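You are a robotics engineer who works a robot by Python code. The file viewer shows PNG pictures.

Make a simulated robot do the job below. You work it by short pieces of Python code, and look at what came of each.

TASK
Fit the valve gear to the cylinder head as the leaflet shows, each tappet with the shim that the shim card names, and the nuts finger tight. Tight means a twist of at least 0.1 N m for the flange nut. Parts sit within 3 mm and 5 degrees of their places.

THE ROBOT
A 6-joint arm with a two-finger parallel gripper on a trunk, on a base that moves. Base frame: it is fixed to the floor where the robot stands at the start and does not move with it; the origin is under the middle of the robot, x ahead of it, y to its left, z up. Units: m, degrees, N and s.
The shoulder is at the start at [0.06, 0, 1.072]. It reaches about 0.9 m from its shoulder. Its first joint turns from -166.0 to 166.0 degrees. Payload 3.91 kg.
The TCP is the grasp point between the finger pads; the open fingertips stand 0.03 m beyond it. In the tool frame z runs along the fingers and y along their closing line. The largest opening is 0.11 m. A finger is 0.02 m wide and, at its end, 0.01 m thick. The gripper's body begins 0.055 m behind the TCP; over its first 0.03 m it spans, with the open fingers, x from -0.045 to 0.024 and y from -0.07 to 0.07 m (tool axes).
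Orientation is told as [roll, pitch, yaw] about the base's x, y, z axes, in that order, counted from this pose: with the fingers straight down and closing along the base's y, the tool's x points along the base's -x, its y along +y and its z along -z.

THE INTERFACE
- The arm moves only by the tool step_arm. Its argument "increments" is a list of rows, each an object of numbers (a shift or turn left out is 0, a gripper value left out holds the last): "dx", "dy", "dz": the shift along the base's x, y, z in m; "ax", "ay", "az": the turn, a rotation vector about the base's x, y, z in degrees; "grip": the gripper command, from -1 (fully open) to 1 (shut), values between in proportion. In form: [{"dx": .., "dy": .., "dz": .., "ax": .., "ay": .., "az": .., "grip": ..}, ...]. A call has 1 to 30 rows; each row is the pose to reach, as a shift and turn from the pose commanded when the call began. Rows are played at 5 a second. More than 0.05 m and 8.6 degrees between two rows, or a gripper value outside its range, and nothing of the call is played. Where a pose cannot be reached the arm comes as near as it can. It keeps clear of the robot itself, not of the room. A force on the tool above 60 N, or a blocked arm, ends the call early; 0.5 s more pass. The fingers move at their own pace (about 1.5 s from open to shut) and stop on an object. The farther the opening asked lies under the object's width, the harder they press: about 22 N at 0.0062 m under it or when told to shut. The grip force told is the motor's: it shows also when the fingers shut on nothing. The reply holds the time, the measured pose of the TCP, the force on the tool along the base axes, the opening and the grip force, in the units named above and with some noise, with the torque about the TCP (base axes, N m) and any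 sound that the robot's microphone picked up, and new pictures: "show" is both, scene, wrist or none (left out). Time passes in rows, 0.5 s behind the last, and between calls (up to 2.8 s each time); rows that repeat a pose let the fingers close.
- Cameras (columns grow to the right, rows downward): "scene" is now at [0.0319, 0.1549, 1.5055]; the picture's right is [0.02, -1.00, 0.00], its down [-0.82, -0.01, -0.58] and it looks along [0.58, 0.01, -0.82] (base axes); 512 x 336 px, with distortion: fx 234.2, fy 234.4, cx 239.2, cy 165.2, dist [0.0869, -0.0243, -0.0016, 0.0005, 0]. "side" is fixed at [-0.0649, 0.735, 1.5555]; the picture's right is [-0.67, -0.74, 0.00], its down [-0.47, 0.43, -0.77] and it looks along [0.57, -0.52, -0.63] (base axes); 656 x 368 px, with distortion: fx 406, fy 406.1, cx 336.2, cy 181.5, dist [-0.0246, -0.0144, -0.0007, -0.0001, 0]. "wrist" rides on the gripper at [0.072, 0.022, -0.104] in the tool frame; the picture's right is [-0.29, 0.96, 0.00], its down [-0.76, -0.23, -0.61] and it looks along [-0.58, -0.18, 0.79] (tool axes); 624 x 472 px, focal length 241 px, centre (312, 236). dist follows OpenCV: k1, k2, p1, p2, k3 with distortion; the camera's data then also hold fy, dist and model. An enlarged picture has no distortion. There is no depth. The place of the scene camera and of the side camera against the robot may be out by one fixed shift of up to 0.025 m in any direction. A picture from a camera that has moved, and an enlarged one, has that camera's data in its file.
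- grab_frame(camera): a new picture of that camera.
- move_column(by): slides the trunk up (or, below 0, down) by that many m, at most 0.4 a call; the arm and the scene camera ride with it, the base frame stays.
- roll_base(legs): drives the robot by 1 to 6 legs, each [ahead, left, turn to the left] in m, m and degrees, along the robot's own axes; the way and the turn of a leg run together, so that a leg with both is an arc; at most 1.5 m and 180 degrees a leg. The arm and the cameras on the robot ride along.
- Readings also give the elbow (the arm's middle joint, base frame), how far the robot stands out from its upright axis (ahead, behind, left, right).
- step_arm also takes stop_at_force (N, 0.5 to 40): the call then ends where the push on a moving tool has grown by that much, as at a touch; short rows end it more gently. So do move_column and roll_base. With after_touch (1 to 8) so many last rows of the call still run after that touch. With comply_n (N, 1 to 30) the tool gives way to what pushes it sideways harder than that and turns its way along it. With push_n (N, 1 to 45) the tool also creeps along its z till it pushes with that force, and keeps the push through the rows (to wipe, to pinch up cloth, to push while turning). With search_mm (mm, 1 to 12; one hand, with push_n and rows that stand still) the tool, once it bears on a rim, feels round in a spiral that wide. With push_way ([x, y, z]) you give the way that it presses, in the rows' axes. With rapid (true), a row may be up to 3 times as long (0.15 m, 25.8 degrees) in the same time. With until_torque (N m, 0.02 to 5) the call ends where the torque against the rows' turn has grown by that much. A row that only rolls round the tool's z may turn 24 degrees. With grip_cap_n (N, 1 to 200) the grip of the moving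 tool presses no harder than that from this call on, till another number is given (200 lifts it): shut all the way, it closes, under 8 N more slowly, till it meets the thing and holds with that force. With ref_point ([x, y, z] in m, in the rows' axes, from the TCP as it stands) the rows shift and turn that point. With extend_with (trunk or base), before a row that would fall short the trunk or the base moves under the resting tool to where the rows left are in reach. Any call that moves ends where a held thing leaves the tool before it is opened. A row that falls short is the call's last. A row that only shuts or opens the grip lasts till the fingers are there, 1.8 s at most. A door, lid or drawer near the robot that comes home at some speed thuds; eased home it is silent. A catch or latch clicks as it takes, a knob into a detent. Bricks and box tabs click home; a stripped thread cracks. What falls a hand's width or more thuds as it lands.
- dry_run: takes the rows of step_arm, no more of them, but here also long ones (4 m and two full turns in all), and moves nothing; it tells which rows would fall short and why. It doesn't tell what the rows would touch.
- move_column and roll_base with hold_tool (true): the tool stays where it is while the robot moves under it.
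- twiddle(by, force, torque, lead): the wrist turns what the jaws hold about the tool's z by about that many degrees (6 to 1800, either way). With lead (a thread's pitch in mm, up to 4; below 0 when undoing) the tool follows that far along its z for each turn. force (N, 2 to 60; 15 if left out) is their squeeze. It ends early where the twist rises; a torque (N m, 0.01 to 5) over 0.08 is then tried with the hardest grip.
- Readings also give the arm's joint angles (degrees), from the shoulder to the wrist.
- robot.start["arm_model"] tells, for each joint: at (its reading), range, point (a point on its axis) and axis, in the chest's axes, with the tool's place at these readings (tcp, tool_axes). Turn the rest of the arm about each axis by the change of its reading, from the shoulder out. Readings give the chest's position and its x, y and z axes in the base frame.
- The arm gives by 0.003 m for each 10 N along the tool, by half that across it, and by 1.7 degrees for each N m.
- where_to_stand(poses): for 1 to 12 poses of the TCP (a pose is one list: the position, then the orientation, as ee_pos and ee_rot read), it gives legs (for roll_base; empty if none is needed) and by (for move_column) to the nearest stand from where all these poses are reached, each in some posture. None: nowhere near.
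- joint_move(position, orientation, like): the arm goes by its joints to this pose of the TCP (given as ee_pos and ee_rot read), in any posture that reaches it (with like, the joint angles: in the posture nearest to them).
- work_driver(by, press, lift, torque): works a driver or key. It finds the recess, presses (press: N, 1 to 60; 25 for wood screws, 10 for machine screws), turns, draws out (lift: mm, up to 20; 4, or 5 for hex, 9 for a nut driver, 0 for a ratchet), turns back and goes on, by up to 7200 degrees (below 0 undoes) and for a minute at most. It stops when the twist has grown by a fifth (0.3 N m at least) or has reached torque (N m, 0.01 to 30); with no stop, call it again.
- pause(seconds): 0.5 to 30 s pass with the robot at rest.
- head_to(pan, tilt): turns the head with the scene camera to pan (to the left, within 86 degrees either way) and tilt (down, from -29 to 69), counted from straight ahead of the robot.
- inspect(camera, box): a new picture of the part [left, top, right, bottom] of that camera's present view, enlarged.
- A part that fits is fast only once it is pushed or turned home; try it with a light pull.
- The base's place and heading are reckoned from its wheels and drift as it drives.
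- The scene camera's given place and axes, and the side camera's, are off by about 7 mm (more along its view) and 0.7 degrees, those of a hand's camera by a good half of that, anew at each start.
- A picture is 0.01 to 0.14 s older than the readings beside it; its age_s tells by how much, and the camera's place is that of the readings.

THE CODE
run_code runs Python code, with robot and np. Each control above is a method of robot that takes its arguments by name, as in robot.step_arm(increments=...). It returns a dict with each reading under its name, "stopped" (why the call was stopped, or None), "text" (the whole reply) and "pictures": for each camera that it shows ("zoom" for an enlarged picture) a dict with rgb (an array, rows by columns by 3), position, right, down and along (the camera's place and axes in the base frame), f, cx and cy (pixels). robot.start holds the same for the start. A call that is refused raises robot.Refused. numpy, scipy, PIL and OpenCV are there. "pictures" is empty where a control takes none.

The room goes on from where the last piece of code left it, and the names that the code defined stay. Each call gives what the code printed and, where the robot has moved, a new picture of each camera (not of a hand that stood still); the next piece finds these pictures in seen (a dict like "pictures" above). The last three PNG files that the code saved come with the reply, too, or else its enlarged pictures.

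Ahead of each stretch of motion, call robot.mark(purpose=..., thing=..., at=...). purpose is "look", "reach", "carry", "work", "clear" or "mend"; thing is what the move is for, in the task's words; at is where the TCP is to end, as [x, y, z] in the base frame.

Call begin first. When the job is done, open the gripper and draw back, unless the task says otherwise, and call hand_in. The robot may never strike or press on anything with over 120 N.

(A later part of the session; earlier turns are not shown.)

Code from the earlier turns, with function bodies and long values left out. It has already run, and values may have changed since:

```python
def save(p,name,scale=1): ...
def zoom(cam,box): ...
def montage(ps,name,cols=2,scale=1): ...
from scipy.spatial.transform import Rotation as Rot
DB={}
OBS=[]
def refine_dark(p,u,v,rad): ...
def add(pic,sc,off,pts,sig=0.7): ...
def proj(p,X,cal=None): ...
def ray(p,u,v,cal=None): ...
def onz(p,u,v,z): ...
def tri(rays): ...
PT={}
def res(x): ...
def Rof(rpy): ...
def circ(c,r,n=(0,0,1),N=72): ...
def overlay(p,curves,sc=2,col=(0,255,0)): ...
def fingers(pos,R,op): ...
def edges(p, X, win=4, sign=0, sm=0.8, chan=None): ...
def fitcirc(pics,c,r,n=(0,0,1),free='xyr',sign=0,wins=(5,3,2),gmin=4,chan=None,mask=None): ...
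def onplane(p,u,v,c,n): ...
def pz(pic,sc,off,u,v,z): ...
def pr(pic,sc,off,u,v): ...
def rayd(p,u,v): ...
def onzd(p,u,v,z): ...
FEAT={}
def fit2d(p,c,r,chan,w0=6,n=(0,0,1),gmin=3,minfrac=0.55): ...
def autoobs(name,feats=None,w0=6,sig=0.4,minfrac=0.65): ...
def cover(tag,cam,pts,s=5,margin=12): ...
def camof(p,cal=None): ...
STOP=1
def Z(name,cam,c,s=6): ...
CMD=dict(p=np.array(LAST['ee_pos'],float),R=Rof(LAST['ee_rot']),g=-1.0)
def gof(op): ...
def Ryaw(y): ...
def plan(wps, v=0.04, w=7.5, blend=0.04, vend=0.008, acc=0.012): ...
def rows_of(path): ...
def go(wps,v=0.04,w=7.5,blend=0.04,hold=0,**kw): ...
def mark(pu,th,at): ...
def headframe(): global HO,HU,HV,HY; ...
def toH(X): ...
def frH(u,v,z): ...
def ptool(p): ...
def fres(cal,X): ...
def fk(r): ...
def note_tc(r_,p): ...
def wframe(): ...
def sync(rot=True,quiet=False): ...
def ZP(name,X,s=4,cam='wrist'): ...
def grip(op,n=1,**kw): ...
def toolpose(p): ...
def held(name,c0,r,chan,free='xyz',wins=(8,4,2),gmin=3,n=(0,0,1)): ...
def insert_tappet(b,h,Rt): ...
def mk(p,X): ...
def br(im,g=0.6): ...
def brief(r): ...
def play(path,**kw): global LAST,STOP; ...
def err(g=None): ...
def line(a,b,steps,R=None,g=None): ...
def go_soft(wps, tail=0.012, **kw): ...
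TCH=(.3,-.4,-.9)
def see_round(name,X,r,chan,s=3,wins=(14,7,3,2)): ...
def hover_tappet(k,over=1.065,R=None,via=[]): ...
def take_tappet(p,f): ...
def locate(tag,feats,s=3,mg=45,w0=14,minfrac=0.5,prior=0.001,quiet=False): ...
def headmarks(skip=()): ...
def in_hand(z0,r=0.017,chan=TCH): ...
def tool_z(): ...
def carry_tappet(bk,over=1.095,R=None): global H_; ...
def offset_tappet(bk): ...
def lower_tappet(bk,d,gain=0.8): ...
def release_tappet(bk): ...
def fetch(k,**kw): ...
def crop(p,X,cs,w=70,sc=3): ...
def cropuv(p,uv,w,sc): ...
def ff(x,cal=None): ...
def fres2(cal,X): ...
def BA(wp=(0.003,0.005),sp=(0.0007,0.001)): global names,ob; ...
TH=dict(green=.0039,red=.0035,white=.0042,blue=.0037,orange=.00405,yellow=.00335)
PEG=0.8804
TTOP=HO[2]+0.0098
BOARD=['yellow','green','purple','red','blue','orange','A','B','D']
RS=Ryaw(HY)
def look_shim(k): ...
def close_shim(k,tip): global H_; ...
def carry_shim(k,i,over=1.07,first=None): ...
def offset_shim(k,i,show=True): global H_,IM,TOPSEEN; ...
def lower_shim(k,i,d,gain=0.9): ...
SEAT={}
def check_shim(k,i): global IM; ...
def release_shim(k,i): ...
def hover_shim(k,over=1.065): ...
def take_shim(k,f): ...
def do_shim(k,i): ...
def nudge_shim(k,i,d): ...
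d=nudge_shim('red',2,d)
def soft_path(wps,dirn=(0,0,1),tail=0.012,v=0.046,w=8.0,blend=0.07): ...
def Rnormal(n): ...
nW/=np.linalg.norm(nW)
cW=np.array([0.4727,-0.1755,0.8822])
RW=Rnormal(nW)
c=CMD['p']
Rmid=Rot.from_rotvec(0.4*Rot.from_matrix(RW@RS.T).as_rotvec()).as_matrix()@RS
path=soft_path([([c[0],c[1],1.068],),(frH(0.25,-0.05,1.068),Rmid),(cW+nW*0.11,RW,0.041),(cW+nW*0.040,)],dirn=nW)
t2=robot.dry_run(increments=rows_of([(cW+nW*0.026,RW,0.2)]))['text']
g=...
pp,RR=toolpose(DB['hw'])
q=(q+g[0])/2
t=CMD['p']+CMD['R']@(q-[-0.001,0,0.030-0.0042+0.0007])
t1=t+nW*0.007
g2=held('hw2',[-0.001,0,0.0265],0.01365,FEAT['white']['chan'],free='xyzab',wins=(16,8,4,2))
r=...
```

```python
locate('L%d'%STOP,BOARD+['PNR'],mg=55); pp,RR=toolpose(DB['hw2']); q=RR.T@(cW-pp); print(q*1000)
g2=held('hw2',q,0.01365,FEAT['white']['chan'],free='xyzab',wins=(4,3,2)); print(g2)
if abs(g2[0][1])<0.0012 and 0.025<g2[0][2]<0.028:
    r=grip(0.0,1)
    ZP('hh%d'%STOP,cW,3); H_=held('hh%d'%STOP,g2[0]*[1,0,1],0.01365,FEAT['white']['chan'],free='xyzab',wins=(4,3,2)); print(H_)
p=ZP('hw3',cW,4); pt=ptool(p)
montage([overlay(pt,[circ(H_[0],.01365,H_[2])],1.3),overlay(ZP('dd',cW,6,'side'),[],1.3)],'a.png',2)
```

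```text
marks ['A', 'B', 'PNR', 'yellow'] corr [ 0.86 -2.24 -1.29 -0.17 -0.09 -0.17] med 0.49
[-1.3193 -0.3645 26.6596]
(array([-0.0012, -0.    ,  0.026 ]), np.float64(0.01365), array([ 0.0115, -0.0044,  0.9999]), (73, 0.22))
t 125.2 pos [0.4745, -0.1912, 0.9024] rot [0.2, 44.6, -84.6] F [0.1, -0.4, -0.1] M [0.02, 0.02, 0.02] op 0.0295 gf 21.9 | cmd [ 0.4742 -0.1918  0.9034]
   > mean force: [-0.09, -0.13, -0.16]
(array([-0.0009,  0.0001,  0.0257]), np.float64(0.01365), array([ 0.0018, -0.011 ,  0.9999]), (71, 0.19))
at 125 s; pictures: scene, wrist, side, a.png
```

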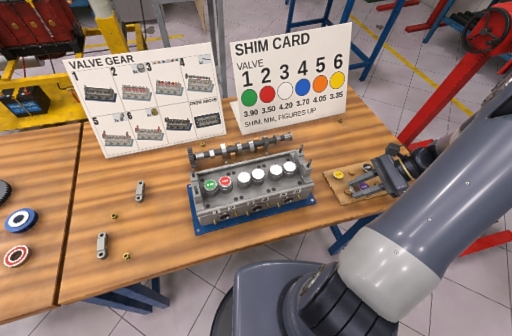

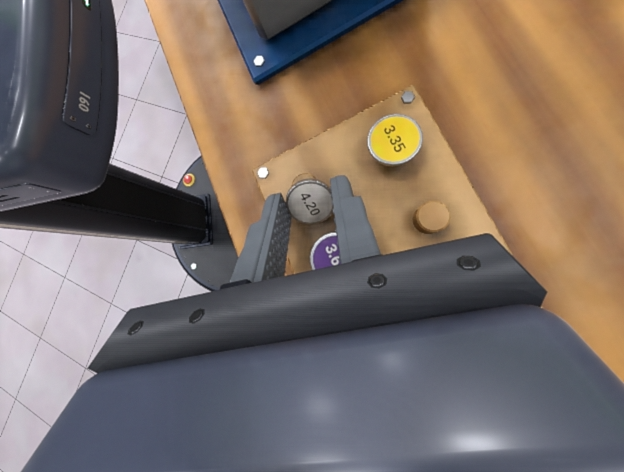

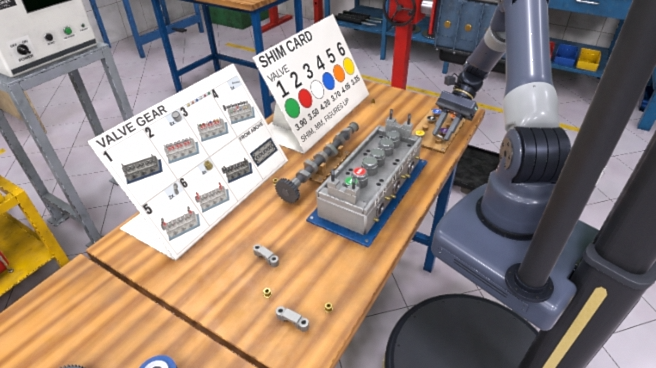

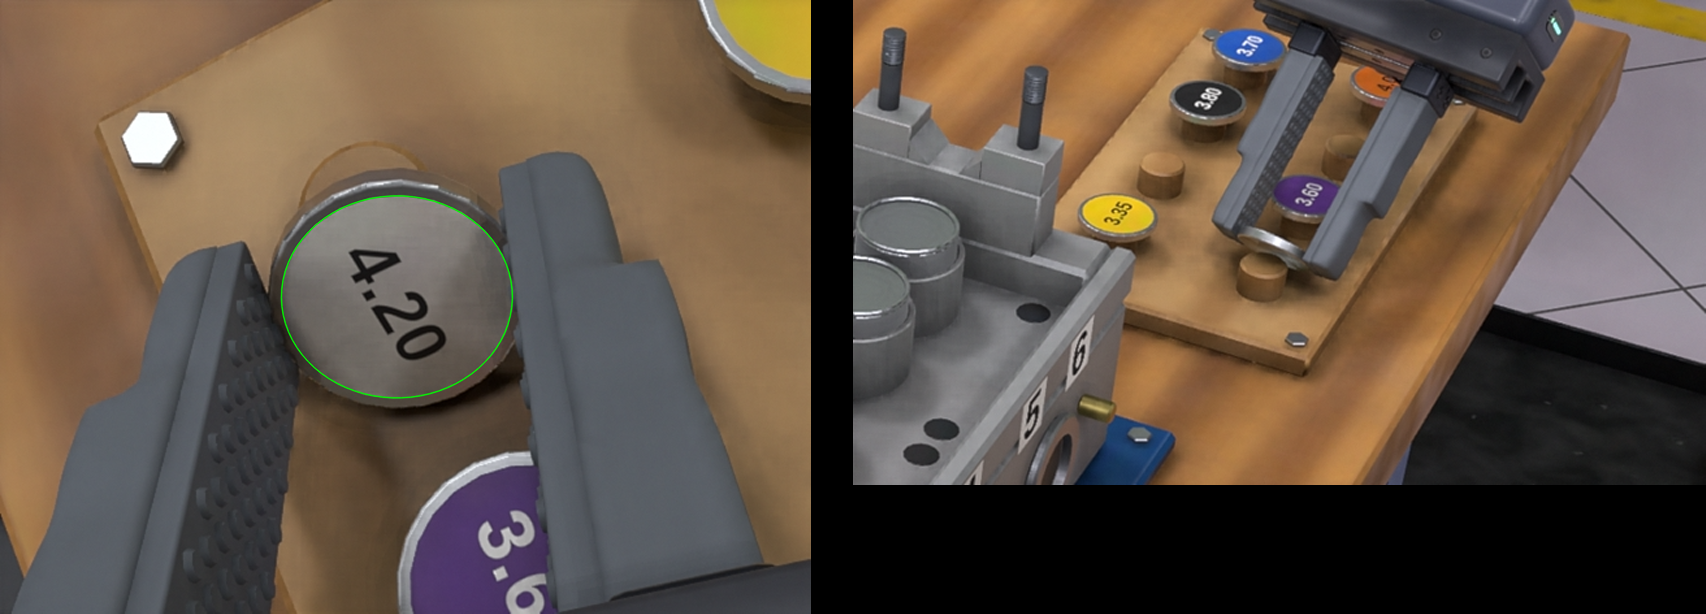

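```python
AIM=-HV*0.0003
def offset_shim(k,i):
    global H_,TOPSEEN,IM
    locate('L%d'%STOP,headmarks()); ZP('hh%d'%STOP,CMD['p']+CMD['R']@H_[0],3)
    H_=held('hh%d'%STOP,H_[0],0.01365,FEAT[k]['chan'],free='xyab',wins=(4,3,2)); p=DB['hh%d'%STOP]
    pp,RR=toolpose(p); n=RR@H_[2]; c=pp+RR@H_[0]; bt=c+n*TH[k]; b=np.r_[PT['B%d'%i][:2],TTOP]
    def vis(p,X):
        C,_=camof(p); d=X-C; ok=np.ones(len(X),bool)
        for cc in (c,bt): Y=C+d*((cc[2]-C[2])/d[:,2])[:,None]; ok&=np.linalg.norm(Y-cc,axis=1)>0.0160
        L=(X-pp)@RR; return ok&(L[:,0]>0.008)
    f=fitcirc([p],b,0.0171,free='xy',chan=TCH,wins=(4,3,2),gmin=1.5,mask=vis); TOPSEEN=f[0]
    tp=(TOPSEEN-b); tp=tp*min(1,0.0003/max(np.linalg.norm(tp),1e-9))*0.7
    d=bt-b-tp-AIM; print('in hand',np.round(H_[0]*1000,2),H_[3],'tilt',np.round(np.degrees(n[:2]),1),'| shim-aim mm',np.round(d*1000,2),'tappet-bore',np.round((f[0]-b)[:2]*1000,2),f[3],'err',np.round(err()[0]*1000,1))
    IM=overlay(p,[circ(f[0],.0171)[j:j+4] for j in range(0,72,8)],1)
    return d
def carry_shim(k,i,over=1.07,first=None):
    h=H_[0]; b=PT['B%d'%i]; t=b-RS@np.array([h[0],h[1],0])+AIM-[0.0003,0.0002,0]; t[2]=TTOP+h[2]+TH[k]+0.005; c=CMD['p']
    mark('carry',k+' shim',t-[0,0,0.004])
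    play(soft_path((first or [([c[0],c[1],over],)])+[([t[0],t[1],over],RS),(t,)]))
    return offset_shim(k,i)
def lower_shim(k,i,d,gain=0.8):
    t=CMD['p']-d*[gain,gain,0]; prot=max(H_[0][2]+TH[k]-0.030,0); drop=d[2]+min(prot,0.0015)-0.0002
    return play(line(t,t-[0,0,drop],[0.3,0.6,0.85,1]),stop_at_force=3)
def set_shim(k,i,d):
    ims=[]
    lower_shim(k,i,d); d=offset_shim(k,i); ims.append(br(IM,.8))
    if np.linalg.norm(d[:2])>0.0006:
        play(line(CMD['p'],CMD['p']-d*[.8,.8,0]-[0,0,.0003],[1])); d=offset_shim(k,i)
        if np.linalg.norm(d[:2])>0.0007: return False,ims
    tilt,dz,f=release_shim(k,i); ims.append(br(IM,.8))
    return tilt<1.2 and dz<0,ims
def check_shim(k,i):
    global IM
    locate('L%d'%STOP,headmarks()); b=np.r_[PT['B%d'%i][:2],TTOP]
    p=ZP('r%d'%STOP,b,5); f=fitcirc([p],b+[0,0,TH[k]-0.001]+HV*0.0004,0.01365,free='xyzab',chan=FEAT[k]['chan'],wins=(8,5,3,2) if k=='white' else (14,7,3,2))
    tilt=np.degrees(np.arccos(f[2][2])); dz=f[0][2]-TH[k]-TTOP
    print(k,'on',i,'offset mm',np.round((f[0]-b)[:2]*1000,2),'underside-rim',round(dz*1000,2),'tilt',np.round(np.degrees(f[2][:2]),1),f[3]); IM=p['rgb']; SEAT[k]=f
    return tilt,dz,f
H_=held('hh%d'%STOP,[-0.001,0,0.0262],0.01365,FEAT['white']['chan'],free='xy',wins=(4,3,2)); print(H_)
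c=CMD['p']
d=carry_shim('white',3,first=[(c+nW*0.02+[0,0,0.04],),(frH(0.27,-0.06,1.075),Rmid)])
ok,ims=set_shim('white',3,d); print(ok); montage(ims+[ZP('dd',PT['B3'],6,'side')],'a.png',3)
```

```text
(array([-0.0011, -0.    ,  0.0262]), np.float64(0.01365), array([0., 0., 1.]), (71, 0.26))
t 129.6 pos [0.4573, 0.1527, 1.0036] rot [0.1, 0.1, -73.1] F [-0.1, 0.5, -0.2] M [0.01, -0.01, -0.03] op 0.0295 gf 21.8 | cmd [0.4575 0.1534 1.0034]
marks ['F2', 'F3', 'F4', 'F5', 'N2', 'N3', 'N5'] corr [ 0.79 -0.8   0.81 -0.07 -0.12  0.67] med 0.17
in hand [-1.17  0.02 26.2 ] (72, 0.23) tilt [-0.6 -0.5] | shim-aim mm [-0.24  0.14  4.15] tappet-bore [0.45 0.39] (20, 0.13) err [ 0.2  0.5 -0.9]
t 130.6 pos [0.4571, 0.1531, 0.999] rot [0.1, 0.1, -73.1] F [-1.1, -1.1, -0.2] M [0.01, 0.0, 0.01] op 0.0295 gf 22.2 | cmd [0.4577 0.1532 0.9991]
marks ['F2', 'F3', 'F4', 'F5', 'N2', 'N3', 'N5'] corr [ 0.09 -0.76  0.14 -0.03  0.1   0.55] med 0.11
in hand [-1.16 -0.01 26.2 ] (72, 0.24) tilt [-0.4 -0.6] | shim-aim mm [-0.17 -0.59  0.8 ] tappet-bore [0.34 0.35] (24, 0.25) err [ 0.  -0.1  0.1]
t 131.2 pos [0.4581, 0.1536, 0.9988] rot [0.1, 0.1, -73.1] F [0.2, 0.7, 0.2] M [-0.03, 0.0, -0.01] op 0.0295 gf 22.0 | cmd [0.4578 0.1537 0.9988]
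marks ['F2', 'F3', 'F4', 'F5', 'N2', 'N3', 'N4', 'N5'] corr [ 0.12 -0.73  0.17  0.03  0.11  0.13] med 0.13
in hand [-1.16  0.01 26.2 ] (72, 0.24) tilt [-0.4 -0.6] | shim-aim mm [-0.22  0.58  0.31] tappet-bore [0.26 0.38] (20, 0.22) err [-0.2  0.6 -0. ]
t 131.9 pos [0.458, 0.1532, 0.9983] rot [0.0, 0.0, -73.1] F [-0.1, 0.2, 0.0] M [0.01, 0.03, 0.01] op 0.0424 gf 0.2 | cmd [0.4578 0.1537 0.9988]
   > mean force: [-0.33, -0.24, 0.11]
marks ['F2', 'F3', 'N2', 'N3', 'N4', 'N5'] corr [ 0.18 -0.57 -0.84  0.04 -0.02  0.11] med 0.08
white on 3 offset mm [0.47 0.49] underside-rim -1.01 tilt [0.1 0.1] (73, 0.23)
True
at 132 s; pictures: scene, wrist, side, a.png
```

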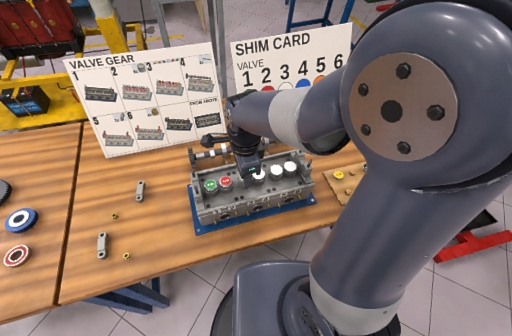

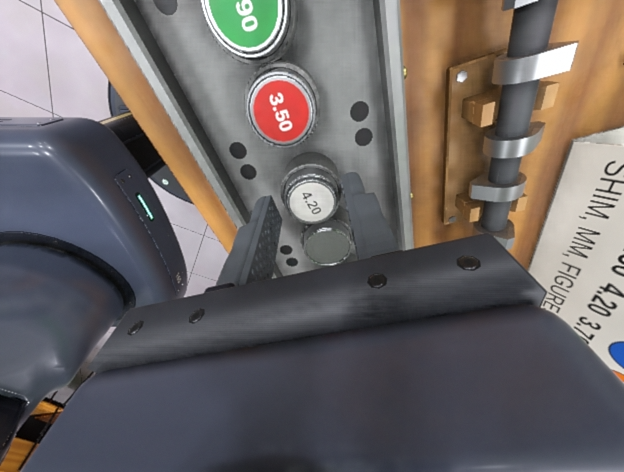

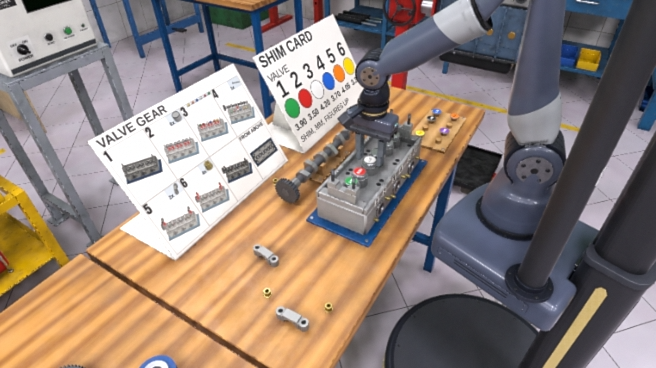

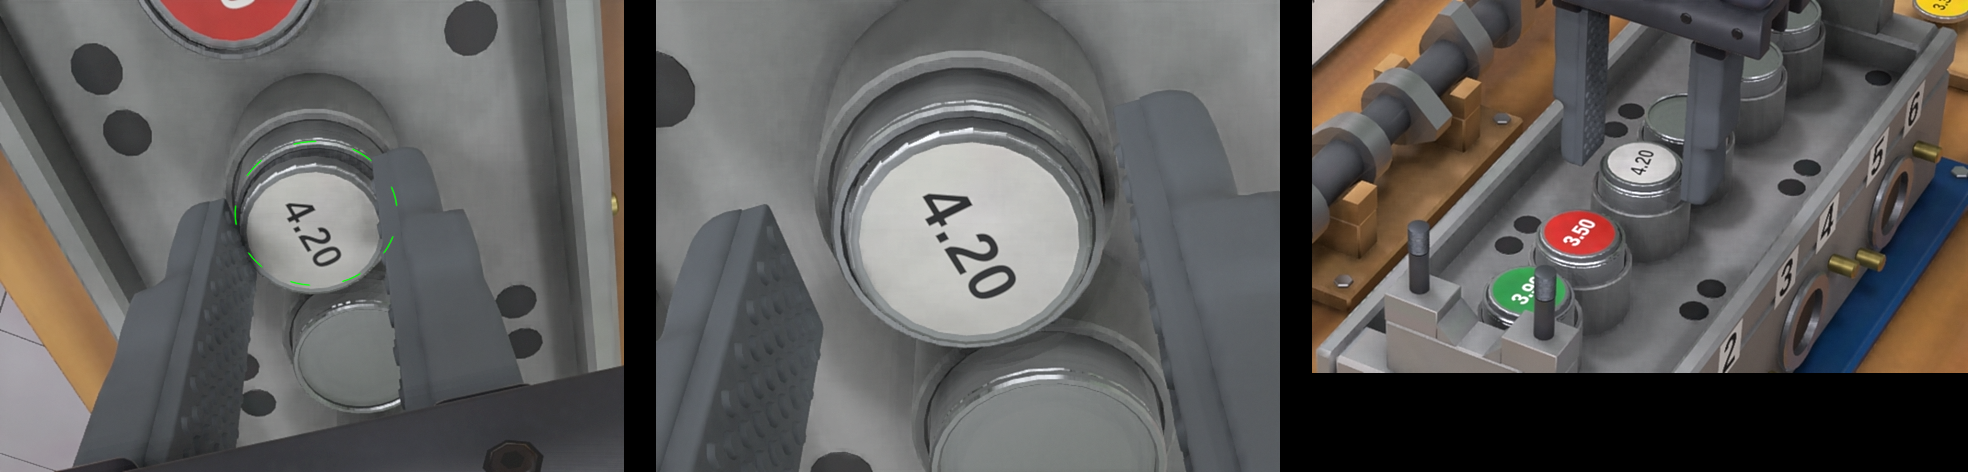

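```python
PLOG=[]; ELOG={}
_play=play
def play(path,**kw):
    st=(CMD['p'].copy(),CMD['R'].copy()); r=_play(path,**kw)
    PLOG.append(dict(stop=STOP,start=st,path=path,end=(CMD['p'].copy(),CMD['R'].copy()),r={k:r[k] for k in r if k!='pictures'},kw=kw)); return r
_locate=locate
def locate(*a,**k):
    n=_locate(*a,**k); ELOG[STOP]=err(); return n
def close_shim(k,tip):
    global H_
    r=grip(0.0,1); BOARD.remove(k); ZP('hh%d'%STOP,CMD['p']+CMD['R']@[0,0,0.0265],3)
    g=held('hh%d'%STOP,[0,0,0.030+tip-TH[k]],0.01365,FEAT[k]['chan'],free='xyz',wins=(14,7,3,2))
    z0=(g[0][2]+0.030+tip-TH[k])/2
    H_=held('hh%d'%STOP,[g[0][0],g[0][1],z0],0.01365,FEAT[k]['chan'],free='xyab',wins=(4,3,2)); print('in hand',g[0],H_)
    return r
def take_shim(k,f):
    e=err()[0]; t=f[0]-e*[0.6,0.6,1]; t[2]=PEG+0.0009+0.030-e[2]-0.0001
    mark('reach',k+' shim',t)
    r=play(line(CMD['p'],t+[0,0,0.006],[1])+line(t+[0,0,0.006],t,[0.6,1]),stop_at_force=5)
    if r['stopped']: return None
    locate('L%d'%STOP,[b for b in BOARD if b!=k],mg=55); 
    p=ZP('g%d'%STOP,f[0],3); g=held('g%d'%STOP,[0,0,0.0309-TH[k]],0.01365,FEAT[k]['chan'],free='xyz',wins=(14,7,3,2))
    tip=g[0][2]+TH[k]-0.030; t2=toolpose(p)[0][2]-0.03-PEG; print('tips over underside mm',round(tip*1000,2),'by marks',round(t2*1000,2),'xy',g[0][:2]*1000)
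    return (tip+t2)/2
def do_shim(k,i):
    ims=[]
    p,f=hover_shim(k); ims.append(p)
    if not(f[3][0]>55 and f[3][1]<0.8 and np.linalg.norm((f[0]-PT[k])[:2])<0.003): return False,ims
    tip=take_shim(k,f)
    if tip is None or not(-0.0008<tip<TH[k]-0.0017): return False,ims
    r=close_shim(k,tip)
    if abs(r['opening']-0.030)>0.0012: return False,ims
    d=carry_shim(k,i); ok,im=set_shim(k,i,d); return ok,ims+im
FEAT['black']=dict(r=0.01365,chan=(.58,.58,.58)); BOARD.append('black')
PT['black']=fitcirc(['w1_1','s_w','d_w','s_r','h%d'%[s for s in range(STOP) if 'h%d'%s in DB][-1]],PT['black'],0.01365,free='xyz',chan=(.58,.58,.58),wins=(3,2))[0]; print(PT['black'])
ok,ims=do_shim('blue',4); print(ok); montage(ims,'a.png',3)
```

```text
[ 0.5565 -0.2417  0.8844]
t 136.4 pos [0.5704, -0.2906, 0.9251] rot [0.0, 0.1, -73.1] F [-1.0, 0.0, -0.1] M [0.02, -0.02, 0.0] op 0.0424 gf 0.1 | cmd [ 0.5709 -0.2896  0.9241]
marks ['D', 'black', 'orange', 'purple'] corr [ 1.53 -0.14  0.25  0.36 -0.08  0.42] med 0.61
seen-known mm [-0.1  0.2  0. ] (69, 0.76) err [array([ 0.0001, -0.0013, -0.0001]), array([ 0.0898, -0.1464,  0.2307])]
t 137.6 pos [0.5701, -0.2902, 0.9117] rot [0.0, 0.1, -73.1] F [0.4, 1.3, 0.1] M [0.02, 0.02, 0.0] op 0.0424 gf 0.0 | cmd [ 0.5708 -0.2887  0.9113]
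marks ['black', 'orange', 'purple'] corr [ 0.82 -0.93  0.55 -0.03 -0.04  0.18] med 0.27
tips over underside mm -1.09 by marks -0.45 xy [0.3714 0.4937]
t 138.1 pos [0.5703, -0.2899, 0.912] rot [-0.1, 0.1, -73.0] F [0.3, -1.1, 1.5] M [-0.01, 0.07, -0.02] op 0.0294 gf 22.0 | cmd [ 0.5708 -0.2887  0.9113]
   > mean force: [0.06, -0.34, 0.84]
in hand [0.0007 0.     0.0256] (array([0.0007, 0.    , 0.0256]), np.float64(0.01365), array([0.0008, 0.0014, 1.    ]), (73, 0.23))
t 142.6 pos [0.4688, 0.1124, 1.0025] rot [-0.1, 0.1, -73.0] F [0.1, -0.3, 0.5] M [0.01, -0.03, 0.03] op 0.0294 gf 21.9 | cmd [0.4698 0.1123 1.0023]
marks ['F2', 'F3', 'F4', 'F5', 'N2', 'N3'] corr [ 0.95 -0.38 -0.02 -0.04 -0.05  0.46] med 0.12
in hand [ 0.73  0.01 25.59] (73, 0.22) tilt [0.3 0. ] | shim-aim mm [-0.24  0.1   4.64] tappet-bore [-0.05  0.28] (23, 0.26) err [-0.   0.5 -0.4]
t 143.9 pos [0.4697, 0.1133, 0.9997] rot [0.0, 0.1, -73.0] F [0.8, 0.7, 1.3] M [-0.01, -0.01, 0.01] op 0.0294 gf 21.7 | cmd [0.47   0.1122 0.9992]
   > stopped in row 4: the force on the tool changed by as much as was asked; the commanded pose now lies on the row's line, as far along as the tool got
marks ['F2', 'F3', 'F4', 'F5', 'N2', 'N3'] corr [ 0.2  -1.03  0.39 -0.13 -0.05  0.47] med 0.12
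in hand [ 0.72  0.   25.59] (73, 0.24) tilt [0.1 0.2] | shim-aim mm [-0.03 -0.49  1.9 ] tappet-bore [0.   0.15] (24, 0.31) err [ 0.  -0.2 -0.1]
t 144.8 pos [0.4693, 0.1136, 0.9998] rot [-0.1, 0.1, -73.0] F [0.2, -0.7, 1.2] M [0.0, -0.02, 0.03] op 0.0415 gf 0.0 | cmd [0.47   0.1122 0.9992]
   > mean force: [0.13, 0.09, 0.4]
marks ['F2', 'F3', 'F4', 'N2', 'N3'] corr [ 0.2  -1.02  0.37 -0.1  -0.02  0.34] med 0.14
blue on 4 offset mm [0.12 0.29] underside-rim -0.85 tilt [-0.  -0.1] (73, 0.24)
True
at 145 s; pictures: scene, wrist, side, a.png
```

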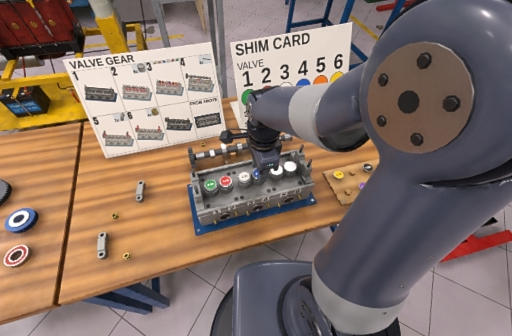

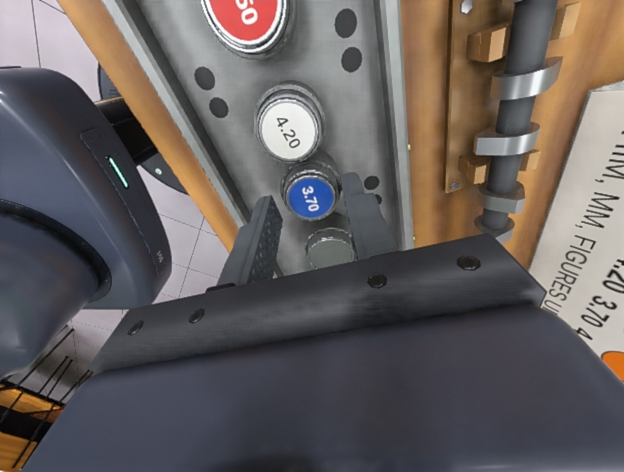

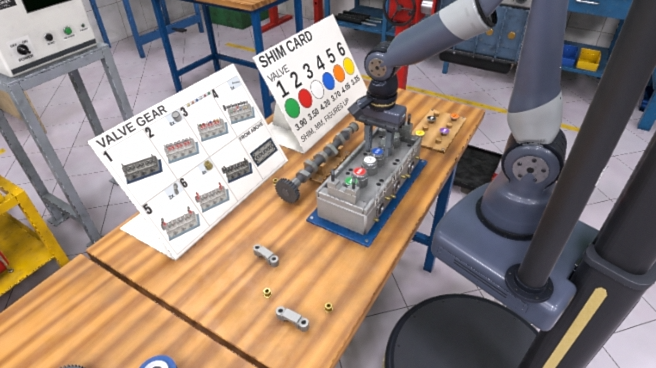

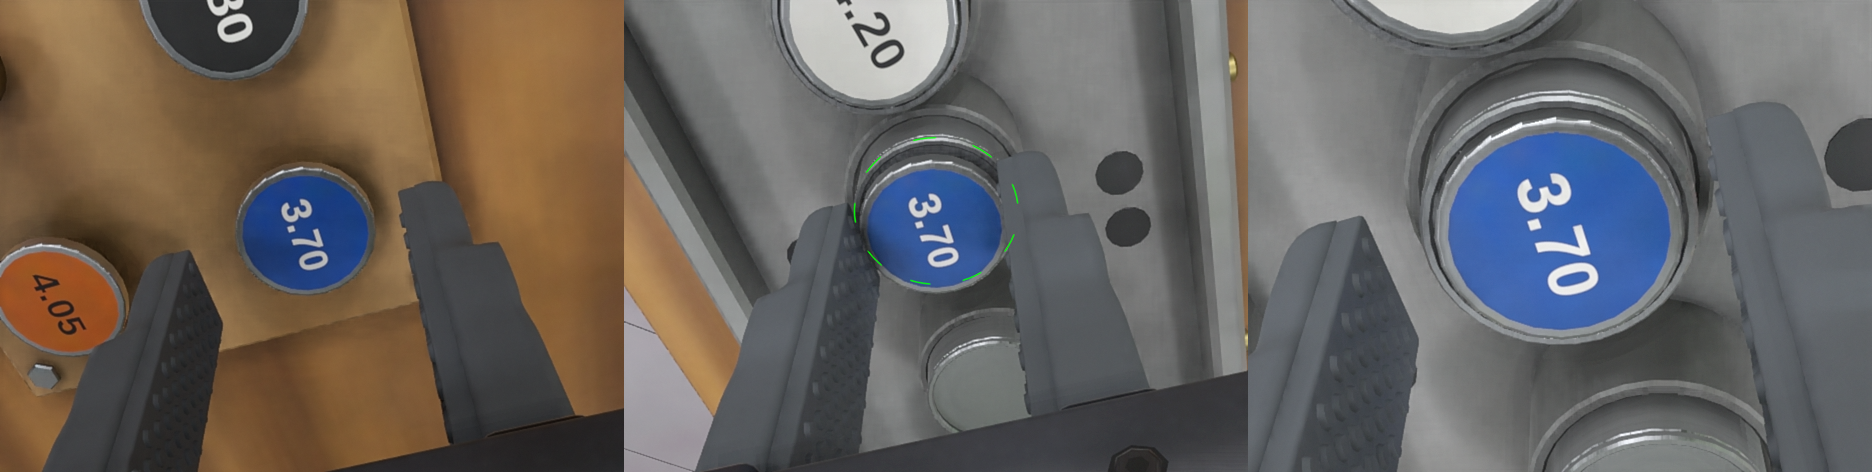

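```python
SH=np.array([0.1495,-0.003])
def j1dir():
    for L in reversed(PLOG):
        pts=[L['start']]+[(p,R) for p,R,g in L['path']]
        an=[np.arctan2(*((p-R[:,2]*0.205)[:2]-SH)[::-1]) for p,R in pts]
        for d in np.diff(an)[::-1]:
            if abs(d)>2e-5: return np.sign(d)
    return 1
def corr(need,gain=0.9):
    # xy shift to command for a wanted true shift, given joint 1's jump on reversal
    v=CMD['p'][:2]-SH; r=np.linalg.norm(v); er=v/r; et=np.array([-er[1],er[0]]); a=need[:2]@er*gain; b=need[:2]@et; J=0.0021*r; s=j1dir()
    if b*s<0: b=0.0 if abs(b)<J/2 else -s*max(abs(b)-J,0.00008)
    return np.r_[a*er+b*et,0]
def lower_shim(k,i,d):
    t=CMD['p']+corr(-d); prot=max(H_[0][2]+TH[k]-0.030,-0.001); drop=d[2]+min(prot,0.0015)-0.0008
    return play(line(t,t-[0,0,drop],[0.3,0.6,0.85,1]),stop_at_force=3)
def set_shim(k,i,d):
    ims=[]
    lower_shim(k,i,d); d=offset_shim(k,i); ims.append(br(IM,.8))
    if np.linalg.norm(d[:2])>0.00065:
        play(line(CMD['p'],CMD['p']+corr(-d)-[0,0,.0002],[1])); d=offset_shim(k,i)
        if np.linalg.norm(d[:2])>0.0007: return False,ims
    tilt,dz,f=release_shim(k,i); ims.append(br(IM,.8))
    return tilt<1.2 and dz<0,ims
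def take_shim(k,f):
    e=err()[0]; t=CMD['p']+corr(f[0]-CMD['p']-e); t[2]=PEG+0.0012+0.030-e[2]*0.6+0.0003
    mark('reach',k+' shim',t)
    r=play(line(t+[0,0,0.006],t,[0,0.6,1]),stop_at_force=5)
    if r['stopped']: return None
    locate('L%d'%STOP,[b for b in BOARD if b!=k],mg=55); 
    p=ZP('g%d'%STOP,f[0],3); g=held('g%d'%STOP,[0,0,0.0309-TH[k]],0.01365,FEAT[k]['chan'],free='xyz',wins=(14,7,3,2))
    tip=g[0][2]+TH[k]-0.030; t2=toolpose(p)[0][2]-0.03-PEG; print('tips over underside mm',round(tip*1000,2),'by marks',round(t2*1000,2),'xy',g[0][:2]*1000)
    return (tip+t2)/2
ok,ims=do_shim('orange',5); print(ok); montage(ims,'a.png',3)
```

```text
t 149.6 pos [0.5132, -0.3069, 0.9253] rot [-0.1, 0.1, -73.0] F [0.3, -0.1, 0.4] M [0.0, -0.01, 0.02] op 0.0415 gf 0.1 | cmd [ 0.5135 -0.3071  0.9244]
marks ['D', 'black'] corr [ 0.33 -0.55 -0.52 -0.08 -0.05  0.25] med 1.09
seen-known mm [-0.4  0.1  0. ] (54, 0.59) err [array([ 0.    , -0.0005,  0.0005]), array([ 0.1016, -0.0382,  0.1163])]
False
at 150 s; pictures: scene, wrist, side, a.png
```

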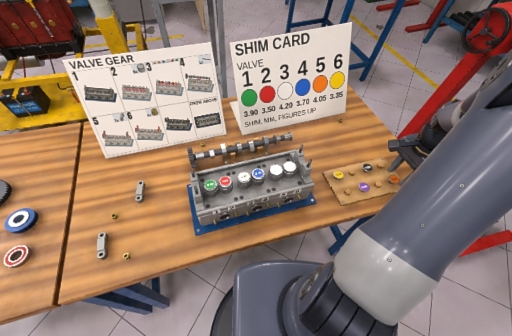

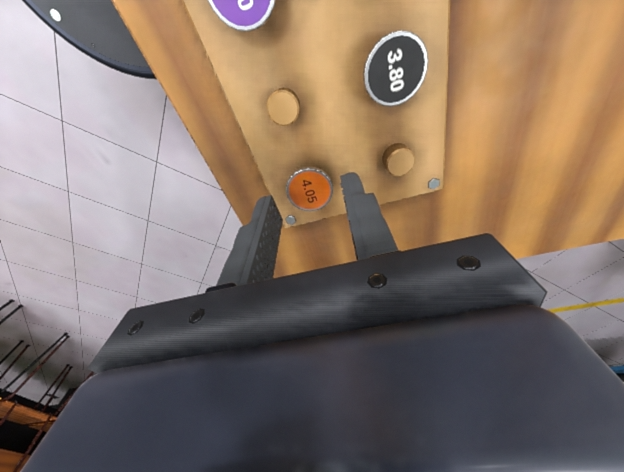

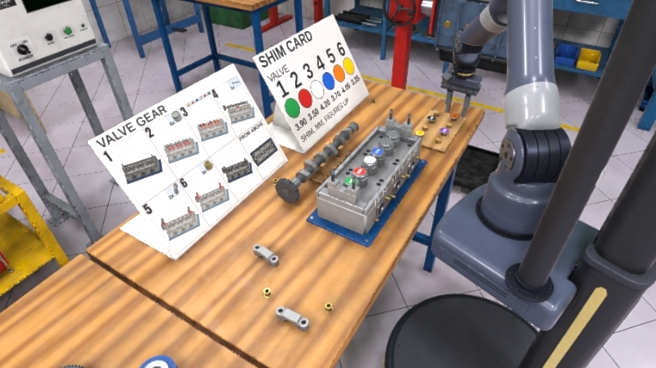

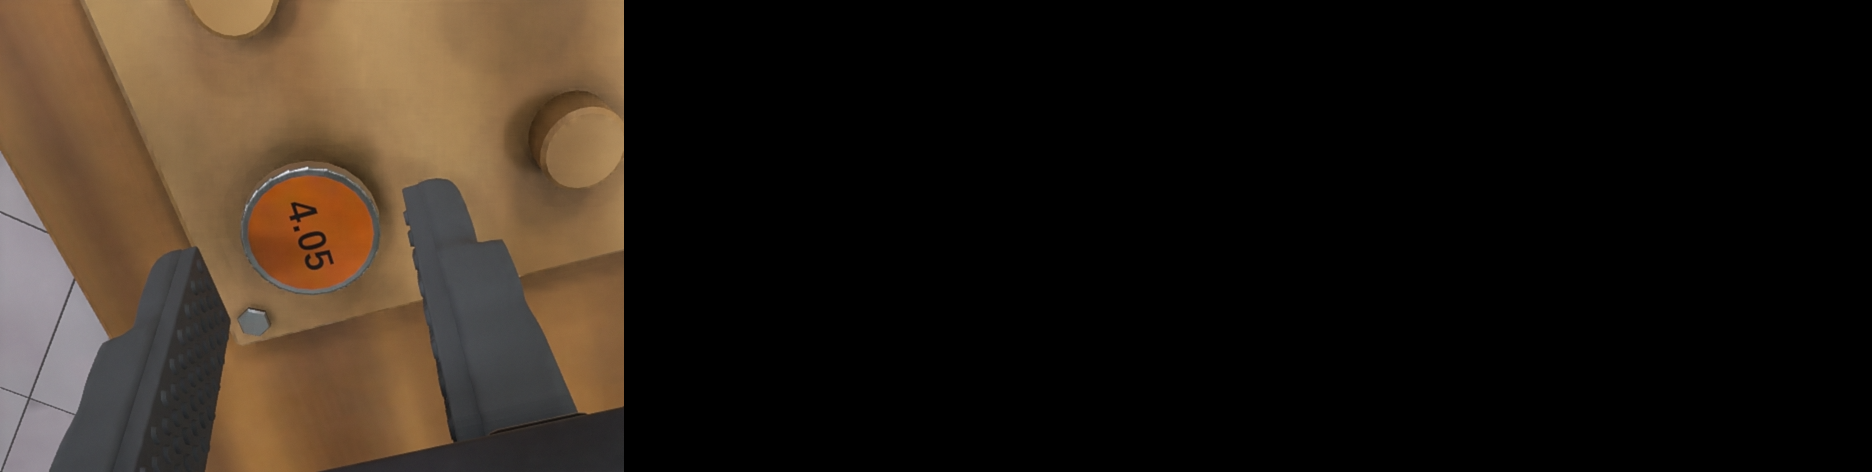

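```python
BOARD.remove('D'); OBS[:]=[o for o in OBS if not(o[1]=='D' and DB[o[0]].get('stop',0)>10)]
locate('L%d'%STOP,BOARD,mg=55)
f=fitcirc([DB['h%d'%STOP]],np.r_[PT['orange'][:2],PEG+TH['orange']],0.01365,free='xy',chan=FEAT['orange']['chan'],wins=(5,3,2)); print(f,err())
def rest_shim(k,i,f):
    tip=take_shim(k,f)
    if tip is None or not(-0.001<tip<TH[k]-0.0015): return False,[]
    r=close_shim(k,tip)
    if abs(r['opening']-0.030)>0.0012: return False,[]
    d=carry_shim(k,i); return set_shim(k,i,d)
ok,ims=rest_shim('orange',5,f); print(ok); montage(ims+[ZP('dd',PT['B5'],6,'side')],'a.png',3)
```

```text
marks ['black', 'orange'] corr [ 0.43 -0.57 -0.81 -0.08 -0.02  0.24] med 0.7
(array([ 0.5134, -0.307 ,  0.8844]), np.float64(0.01365), array([0., 0., 1.]), (73, 0.28)) (array([ 0.0001, -0.0005,  0.0002]), array([ 0.1015, -0.0364,  0.1162]))
t 150.6 pos [0.5128, -0.3069, 0.9118] rot [-0.1, 0.1, -73.0] F [0.8, 0.4, -0.4] M [0.03, -0.02, -0.02] op 0.0415 gf 0.0 | cmd [ 0.5131 -0.3067  0.9118]
marks ['black'] corr [-0.24 -1.95 -0.04 -0.05  0.03 -0.02] med 0.03
tips over underside mm 0.12 by marks 0.49 xy [0.1251 0.0349]
t 151.4 pos [0.5128, -0.3067, 0.9123] rot [-0.1, 0.1, -73.0] F [-0.9, -1.0, 2.0] M [-0.04, -0.01, 0.01] op 0.0295 gf 22.0 | cmd [ 0.5131 -0.3067  0.9118]
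   > mean force: [-0.14, -0.33, 0.89]
in hand [0.0002 0.     0.0265] (array([0.0003, 0.    , 0.0264]), np.float64(0.01365), array([0.0018, 0.0023, 1.    ]), (73, 0.21))
t 156.4 pos [0.4849, 0.0619, 1.0041] rot [-0.1, 0.1, -73.0] F [0.0, -0.2, 0.0] M [-0.02, 0.01, 0.02] op 0.0295 gf 22.4 | cmd [0.4849 0.062  1.0035]
marks ['F4', 'F5', 'F6', 'N4', 'N5'] corr [ 1.61 -0.28  0.72 -0.17 -0.09  0.59] med 0.12
in hand [ 0.24  0.04 26.39] (73, 0.18) tilt [-0.2  0.3] | shim-aim mm [ 0.03 -0.21  5.57] tappet-bore [-0.25  0.42] (24, 0.27) err [0.3 0.1 0.6]
t 157.5 pos [0.4841, 0.061, 0.9995] rot [-0.1, 0.1, -73.0] F [0.1, -0.4, 0.9] M [-0.01, -0.01, -0.04] op 0.0295 gf 21.4 | cmd [0.4849 0.0622 0.9982]
marks ['F4', 'F5', 'F6', 'N4', 'N5'] corr [ 0.69 -0.69  0.68 -0.24 -0.27 -0.3 ] med 0.12
in hand [ 0.24  0.05 26.39] (73, 0.03) tilt [-0.1  0.4] | shim-aim mm [-0.25 -0.61  0.45] tappet-bore [-0.47  0.37] (24, 0.26) err [-0.1 -0.6  0.7]
t 157.9 pos [0.4844, 0.0615, 0.9995] rot [-0.1, 0.1, -73.0] F [0.2, -0.8, 1.0] M [-0.02, -0.05, -0.01] op 0.0295 gf 21.7 | cmd [0.4851 0.0628 0.998 ]
marks ['F4', 'F5', 'F6', 'N4', 'N5', 'N6'] corr [ 0.67 -0.65  0.61 -0.25 -0.2  -0.08] med 0.16
in hand [ 0.24  0.05 26.39] (73, 0.18) tilt [-0.   0.3] | shim-aim mm [-0.01 -0.24  0.44] tappet-bore [-0.31  0.4 ] (23, 0.28) err [ 0.  -0.8  0.9]
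t 158.5 pos [0.4842, 0.0628, 0.9991] rot [-0.2, 0.1, -73.0] F [-0.4, -0.3, -0.3] M [0.01, 0.01, 0.04] op 0.0418 gf 0.1 | cmd [0.4851 0.0628 0.998 ]
   > mean force: [-0.03, -0.57, 0.31]
marks ['F4', 'F5', 'N4', 'N5', 'N6'] corr [ 1.55 -0.03 -0.33 -0.01 -0.07  0.19] med 0.11
orange on 5 offset mm [0.48 0.35] underside-rim -1.11 tilt [0.1 0. ] (73, 0.24)
True
at 159 s; pictures: scene, wrist, side, a.png
```

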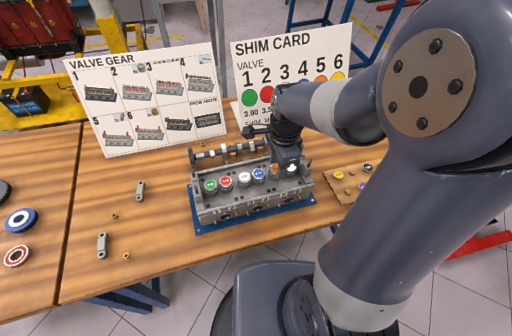

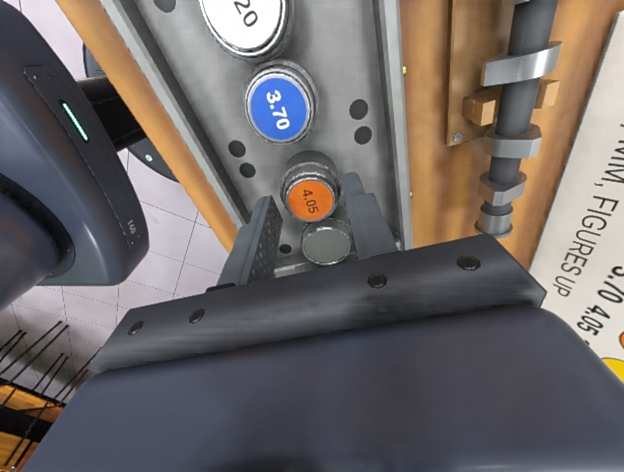

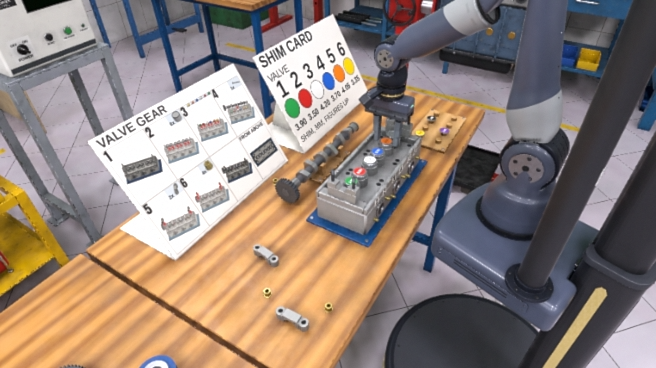

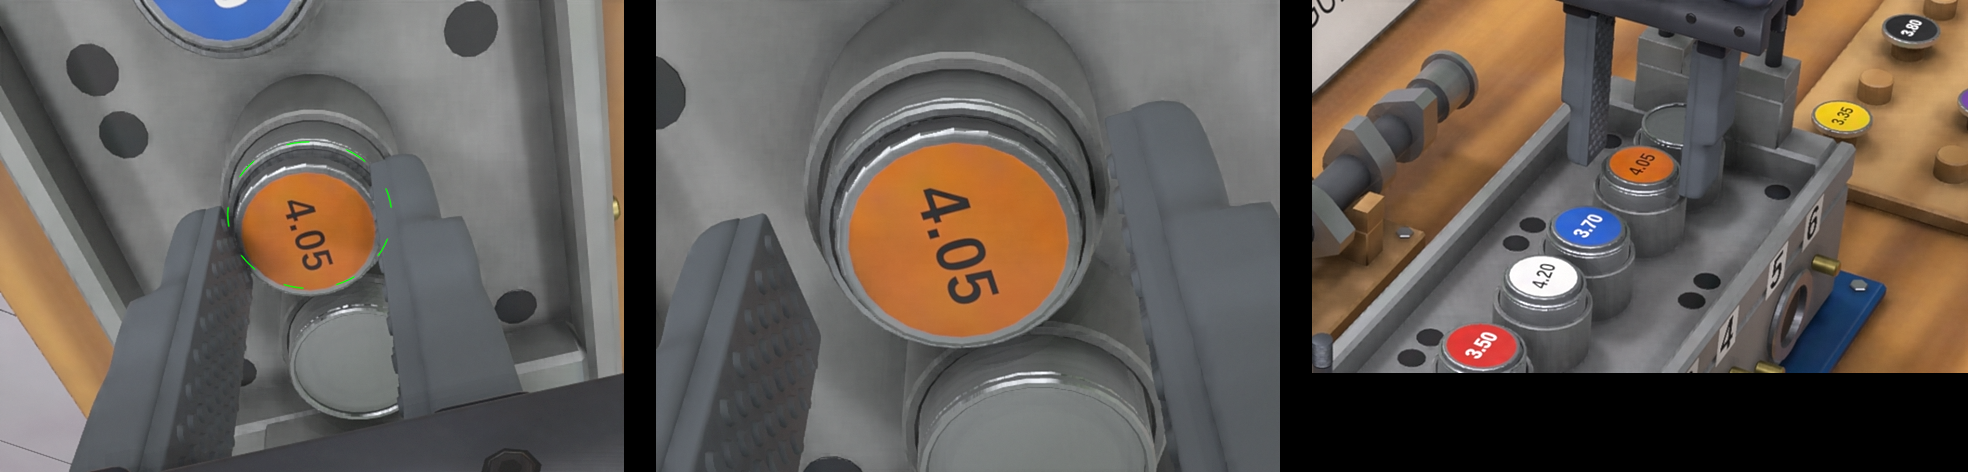

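```python
Z('cam_r','wrist',(500,190),4); Z('cam_r2','wrist',(515,90),3)
def corr(need,gain=0.85): return np.r_[need[:2]*gain,0]
def lower_shim(k,i,d):
    t=CMD['p']+corr(-d)+[0,0.0004,0]; prot=max(H_[0][2]+TH[k]-0.030,-0.001); drop=d[2]+min(prot,0.0015)-0.0008
    return play(line(t,t-[0,0,drop],[0.3,0.6,0.85,1]),stop_at_force=3)
p,f=hover_shim('yellow'); ims=[p]
if f[3][0]>50 and f[3][1]<0.9 and np.linalg.norm((f[0]-PT['yellow'])[:2])<0.003:
    ok,im=rest_shim('yellow',6,f); ims+=im; print(ok)
montage(ims,'a.png',3)
```

```text
t 162.0 pos [0.527, -0.1467, 0.9245] rot [-0.2, 0.1, -73.0] F [0.3, -0.2, -0.2] M [0.01, 0.02, 0.0] op 0.0418 gf 0.1 | cmd [ 0.5277 -0.146   0.9238]
marks ['A', 'B'] corr [ 0.91 -1.38 -0.11 -0.07 -0.07  0.15] med 0.12
seen-known mm [-0.1  0.3  0. ] (73, 0.95) err [array([ 0.0002, -0.0004,  0.0002]), array([0.0655, 0.0946, 0.2072])]
at 162 s; pictures: scene, wrist, side, a.png
```

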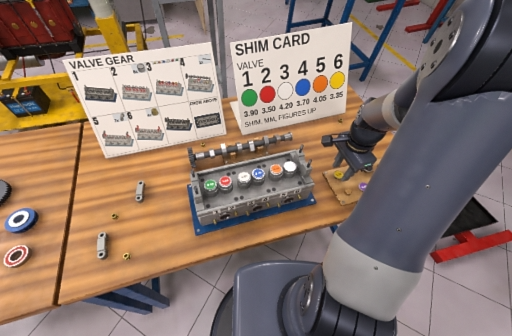

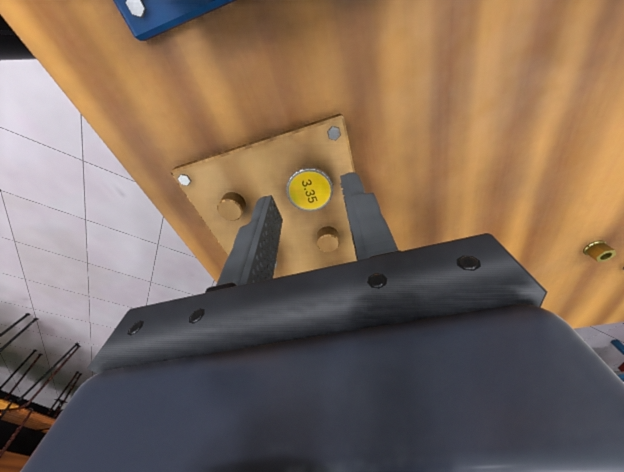

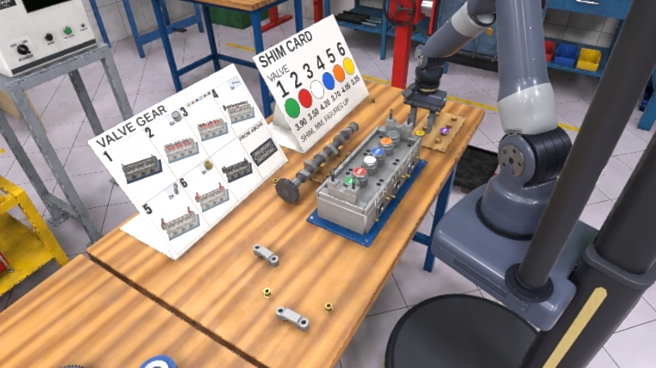

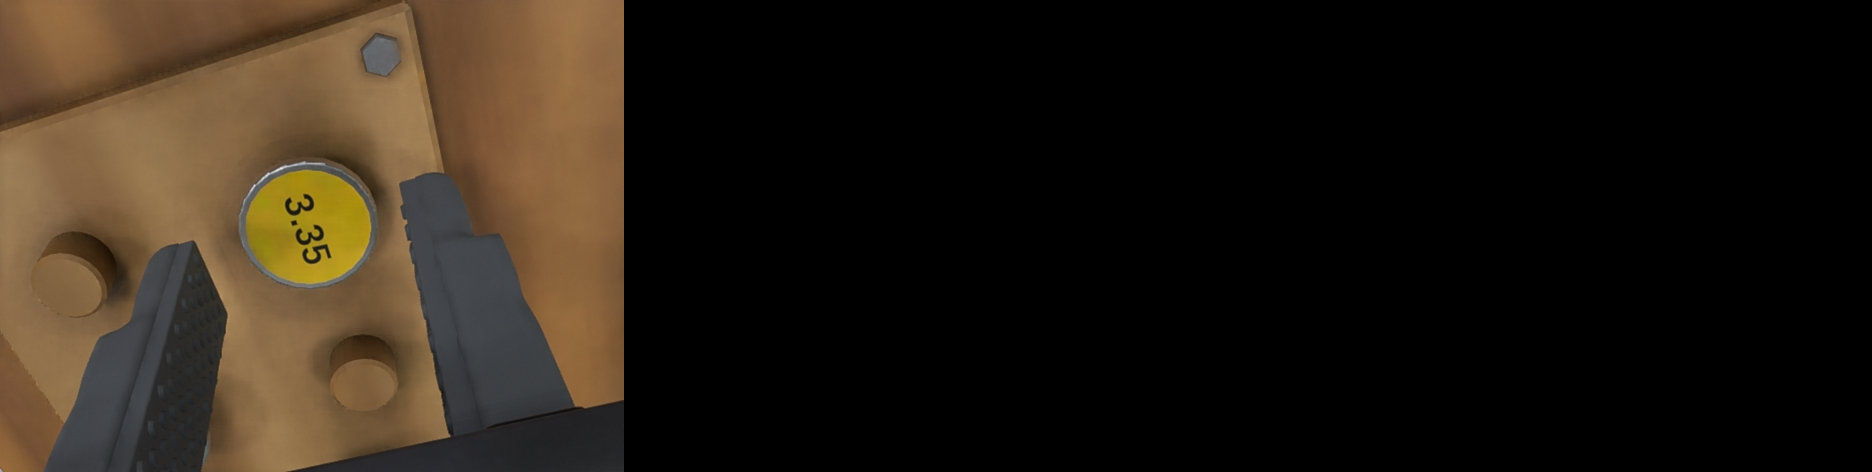

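```python
Z('nut4_w','wrist',(598,252),6)
for i,u in enumerate((-0.13,0.0,0.13)): ZP('cs_s%d'%i,frH(u,0.115,0.905),6,'scene')
for i,u in enumerate((-0.13,0.1)): ZP('cs_d%d'%i,frH(u,0.115,0.905),6,'side')
ZP('nut4_s',PT['nut4'],6,'scene'); ZP('nut4_d',PT['nut4'],6,'side'); ZP('nut3_s',PT['nut3'],6,'scene')
f=fitcirc([DB['h%d'%STOP]],np.r_[PT['yellow'][:2],PEG+TH['yellow']],0.01365,free='xy',chan=FEAT['yellow']['chan'],wins=(5,3,2)); print(f)
ok,ims=rest_shim('yellow',6,f); print(ok); montage(ims+[ZP('dd',PT['B5'],6,'side')],'a.png',3)
```

```text
(array([ 0.5276, -0.1458,  0.8837]), np.float64(0.01365), array([0., 0., 1.]), (73, 0.25))
t 163.0 pos [0.5277, -0.1459, 0.9115] rot [-0.2, 0.1, -73.0] F [0.0, -0.2, 0.0] M [-0.01, 0.01, -0.03] op 0.0418 gf 0.1 | cmd [ 0.5275 -0.1456  0.9118]
marks ['A', 'B'] corr [ 0.27 -1.31  0.02 -0.04 -0.14 -0.35] med 0.61
tips over underside mm 0.38 by marks 0.92 xy [0.5041 0.212 ]
t 163.6 pos [0.5276, -0.1464, 0.9132] rot [-0.2, 0.1, -73.0] F [-0.6, 0.0, 1.6] M [0.0, 0.01, -0.02] op 0.0295 gf 22.3 | cmd [ 0.5275 -0.1456  0.9118]
   > mean force: [-0.31, 0.05, 1.05]
in hand [0.0005 0.0001 0.0278] (array([0.0006, 0.0001, 0.0275]), np.float64(0.01365), array([-0.0009,  0.0126,  0.9999]), (73, 0.23))
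t 167.0 pos [0.497, 0.0217, 1.0051] rot [-0.2, 0.1, -73.0] F [0.2, 0.8, 0.2] M [0.04, 0.0, -0.01] op 0.0295 gf 21.9 | cmd [0.4968 0.0223 1.0039]
marks ['F4', 'F5', 'F6', 'N4', 'N5'] corr [-0.05 -1.24  0.3  -0.14 -0.03  0.26] med 0.14
in hand [ 0.64  0.11 27.54] (73, 0.21) tilt [0.1 0.2] | shim-aim mm [ 0.5  -0.85  5.41] tappet-bore [-0.19  0.28] (23, 0.26) err [ 0.8 -0.5  0.4]
t 168.1 pos [0.4972, 0.0243, 0.9997] rot [-0.1, 0.0, -73.2] F [-0.8, -0.4, 2.2] M [-0.02, -0.02, -0.02] op 0.0295 gf 22.4 | cmd [0.4964 0.0234 0.9984]
marks ['F4', 'F5', 'F6', 'N4', 'N5'] corr [ 0.37 -0.18 -0.42 -0.1  -0.2  -0.9 ] med 0.28
in hand [ 0.64  0.09 27.54] (73, 0.21) tilt [0.2 0.2] | shim-aim mm [0.03 0.84 0.73] tappet-bore [-0.09  0.21] (23, 0.4) err [0.8 0.  1.2]
t 168.4 pos [0.4971, 0.0242, 0.9997] rot [0.1, 0.0, -73.2] F [-0.1, 1.0, 5.0] M [-0.02, -0.05, 0.02] op 0.0295 gf 21.5 | cmd [0.4964 0.0227 0.9982]
marks ['F4', 'F5', 'F6', 'N4', 'N5'] corr [ 0.32 -0.19 -0.36 -0.11 -0.19 -1.22] med 0.28
in hand [ 0.64  0.1  27.54] (73, 0.24) tilt [0.2 0.3] | shim-aim mm [0.06 0.84 0.69] tappet-bore [-0.19  0.19] (23, 0.27) err [0.7 0.7 1.4]
False
at 168 s; pictures: scene, wrist, side, a.png
```

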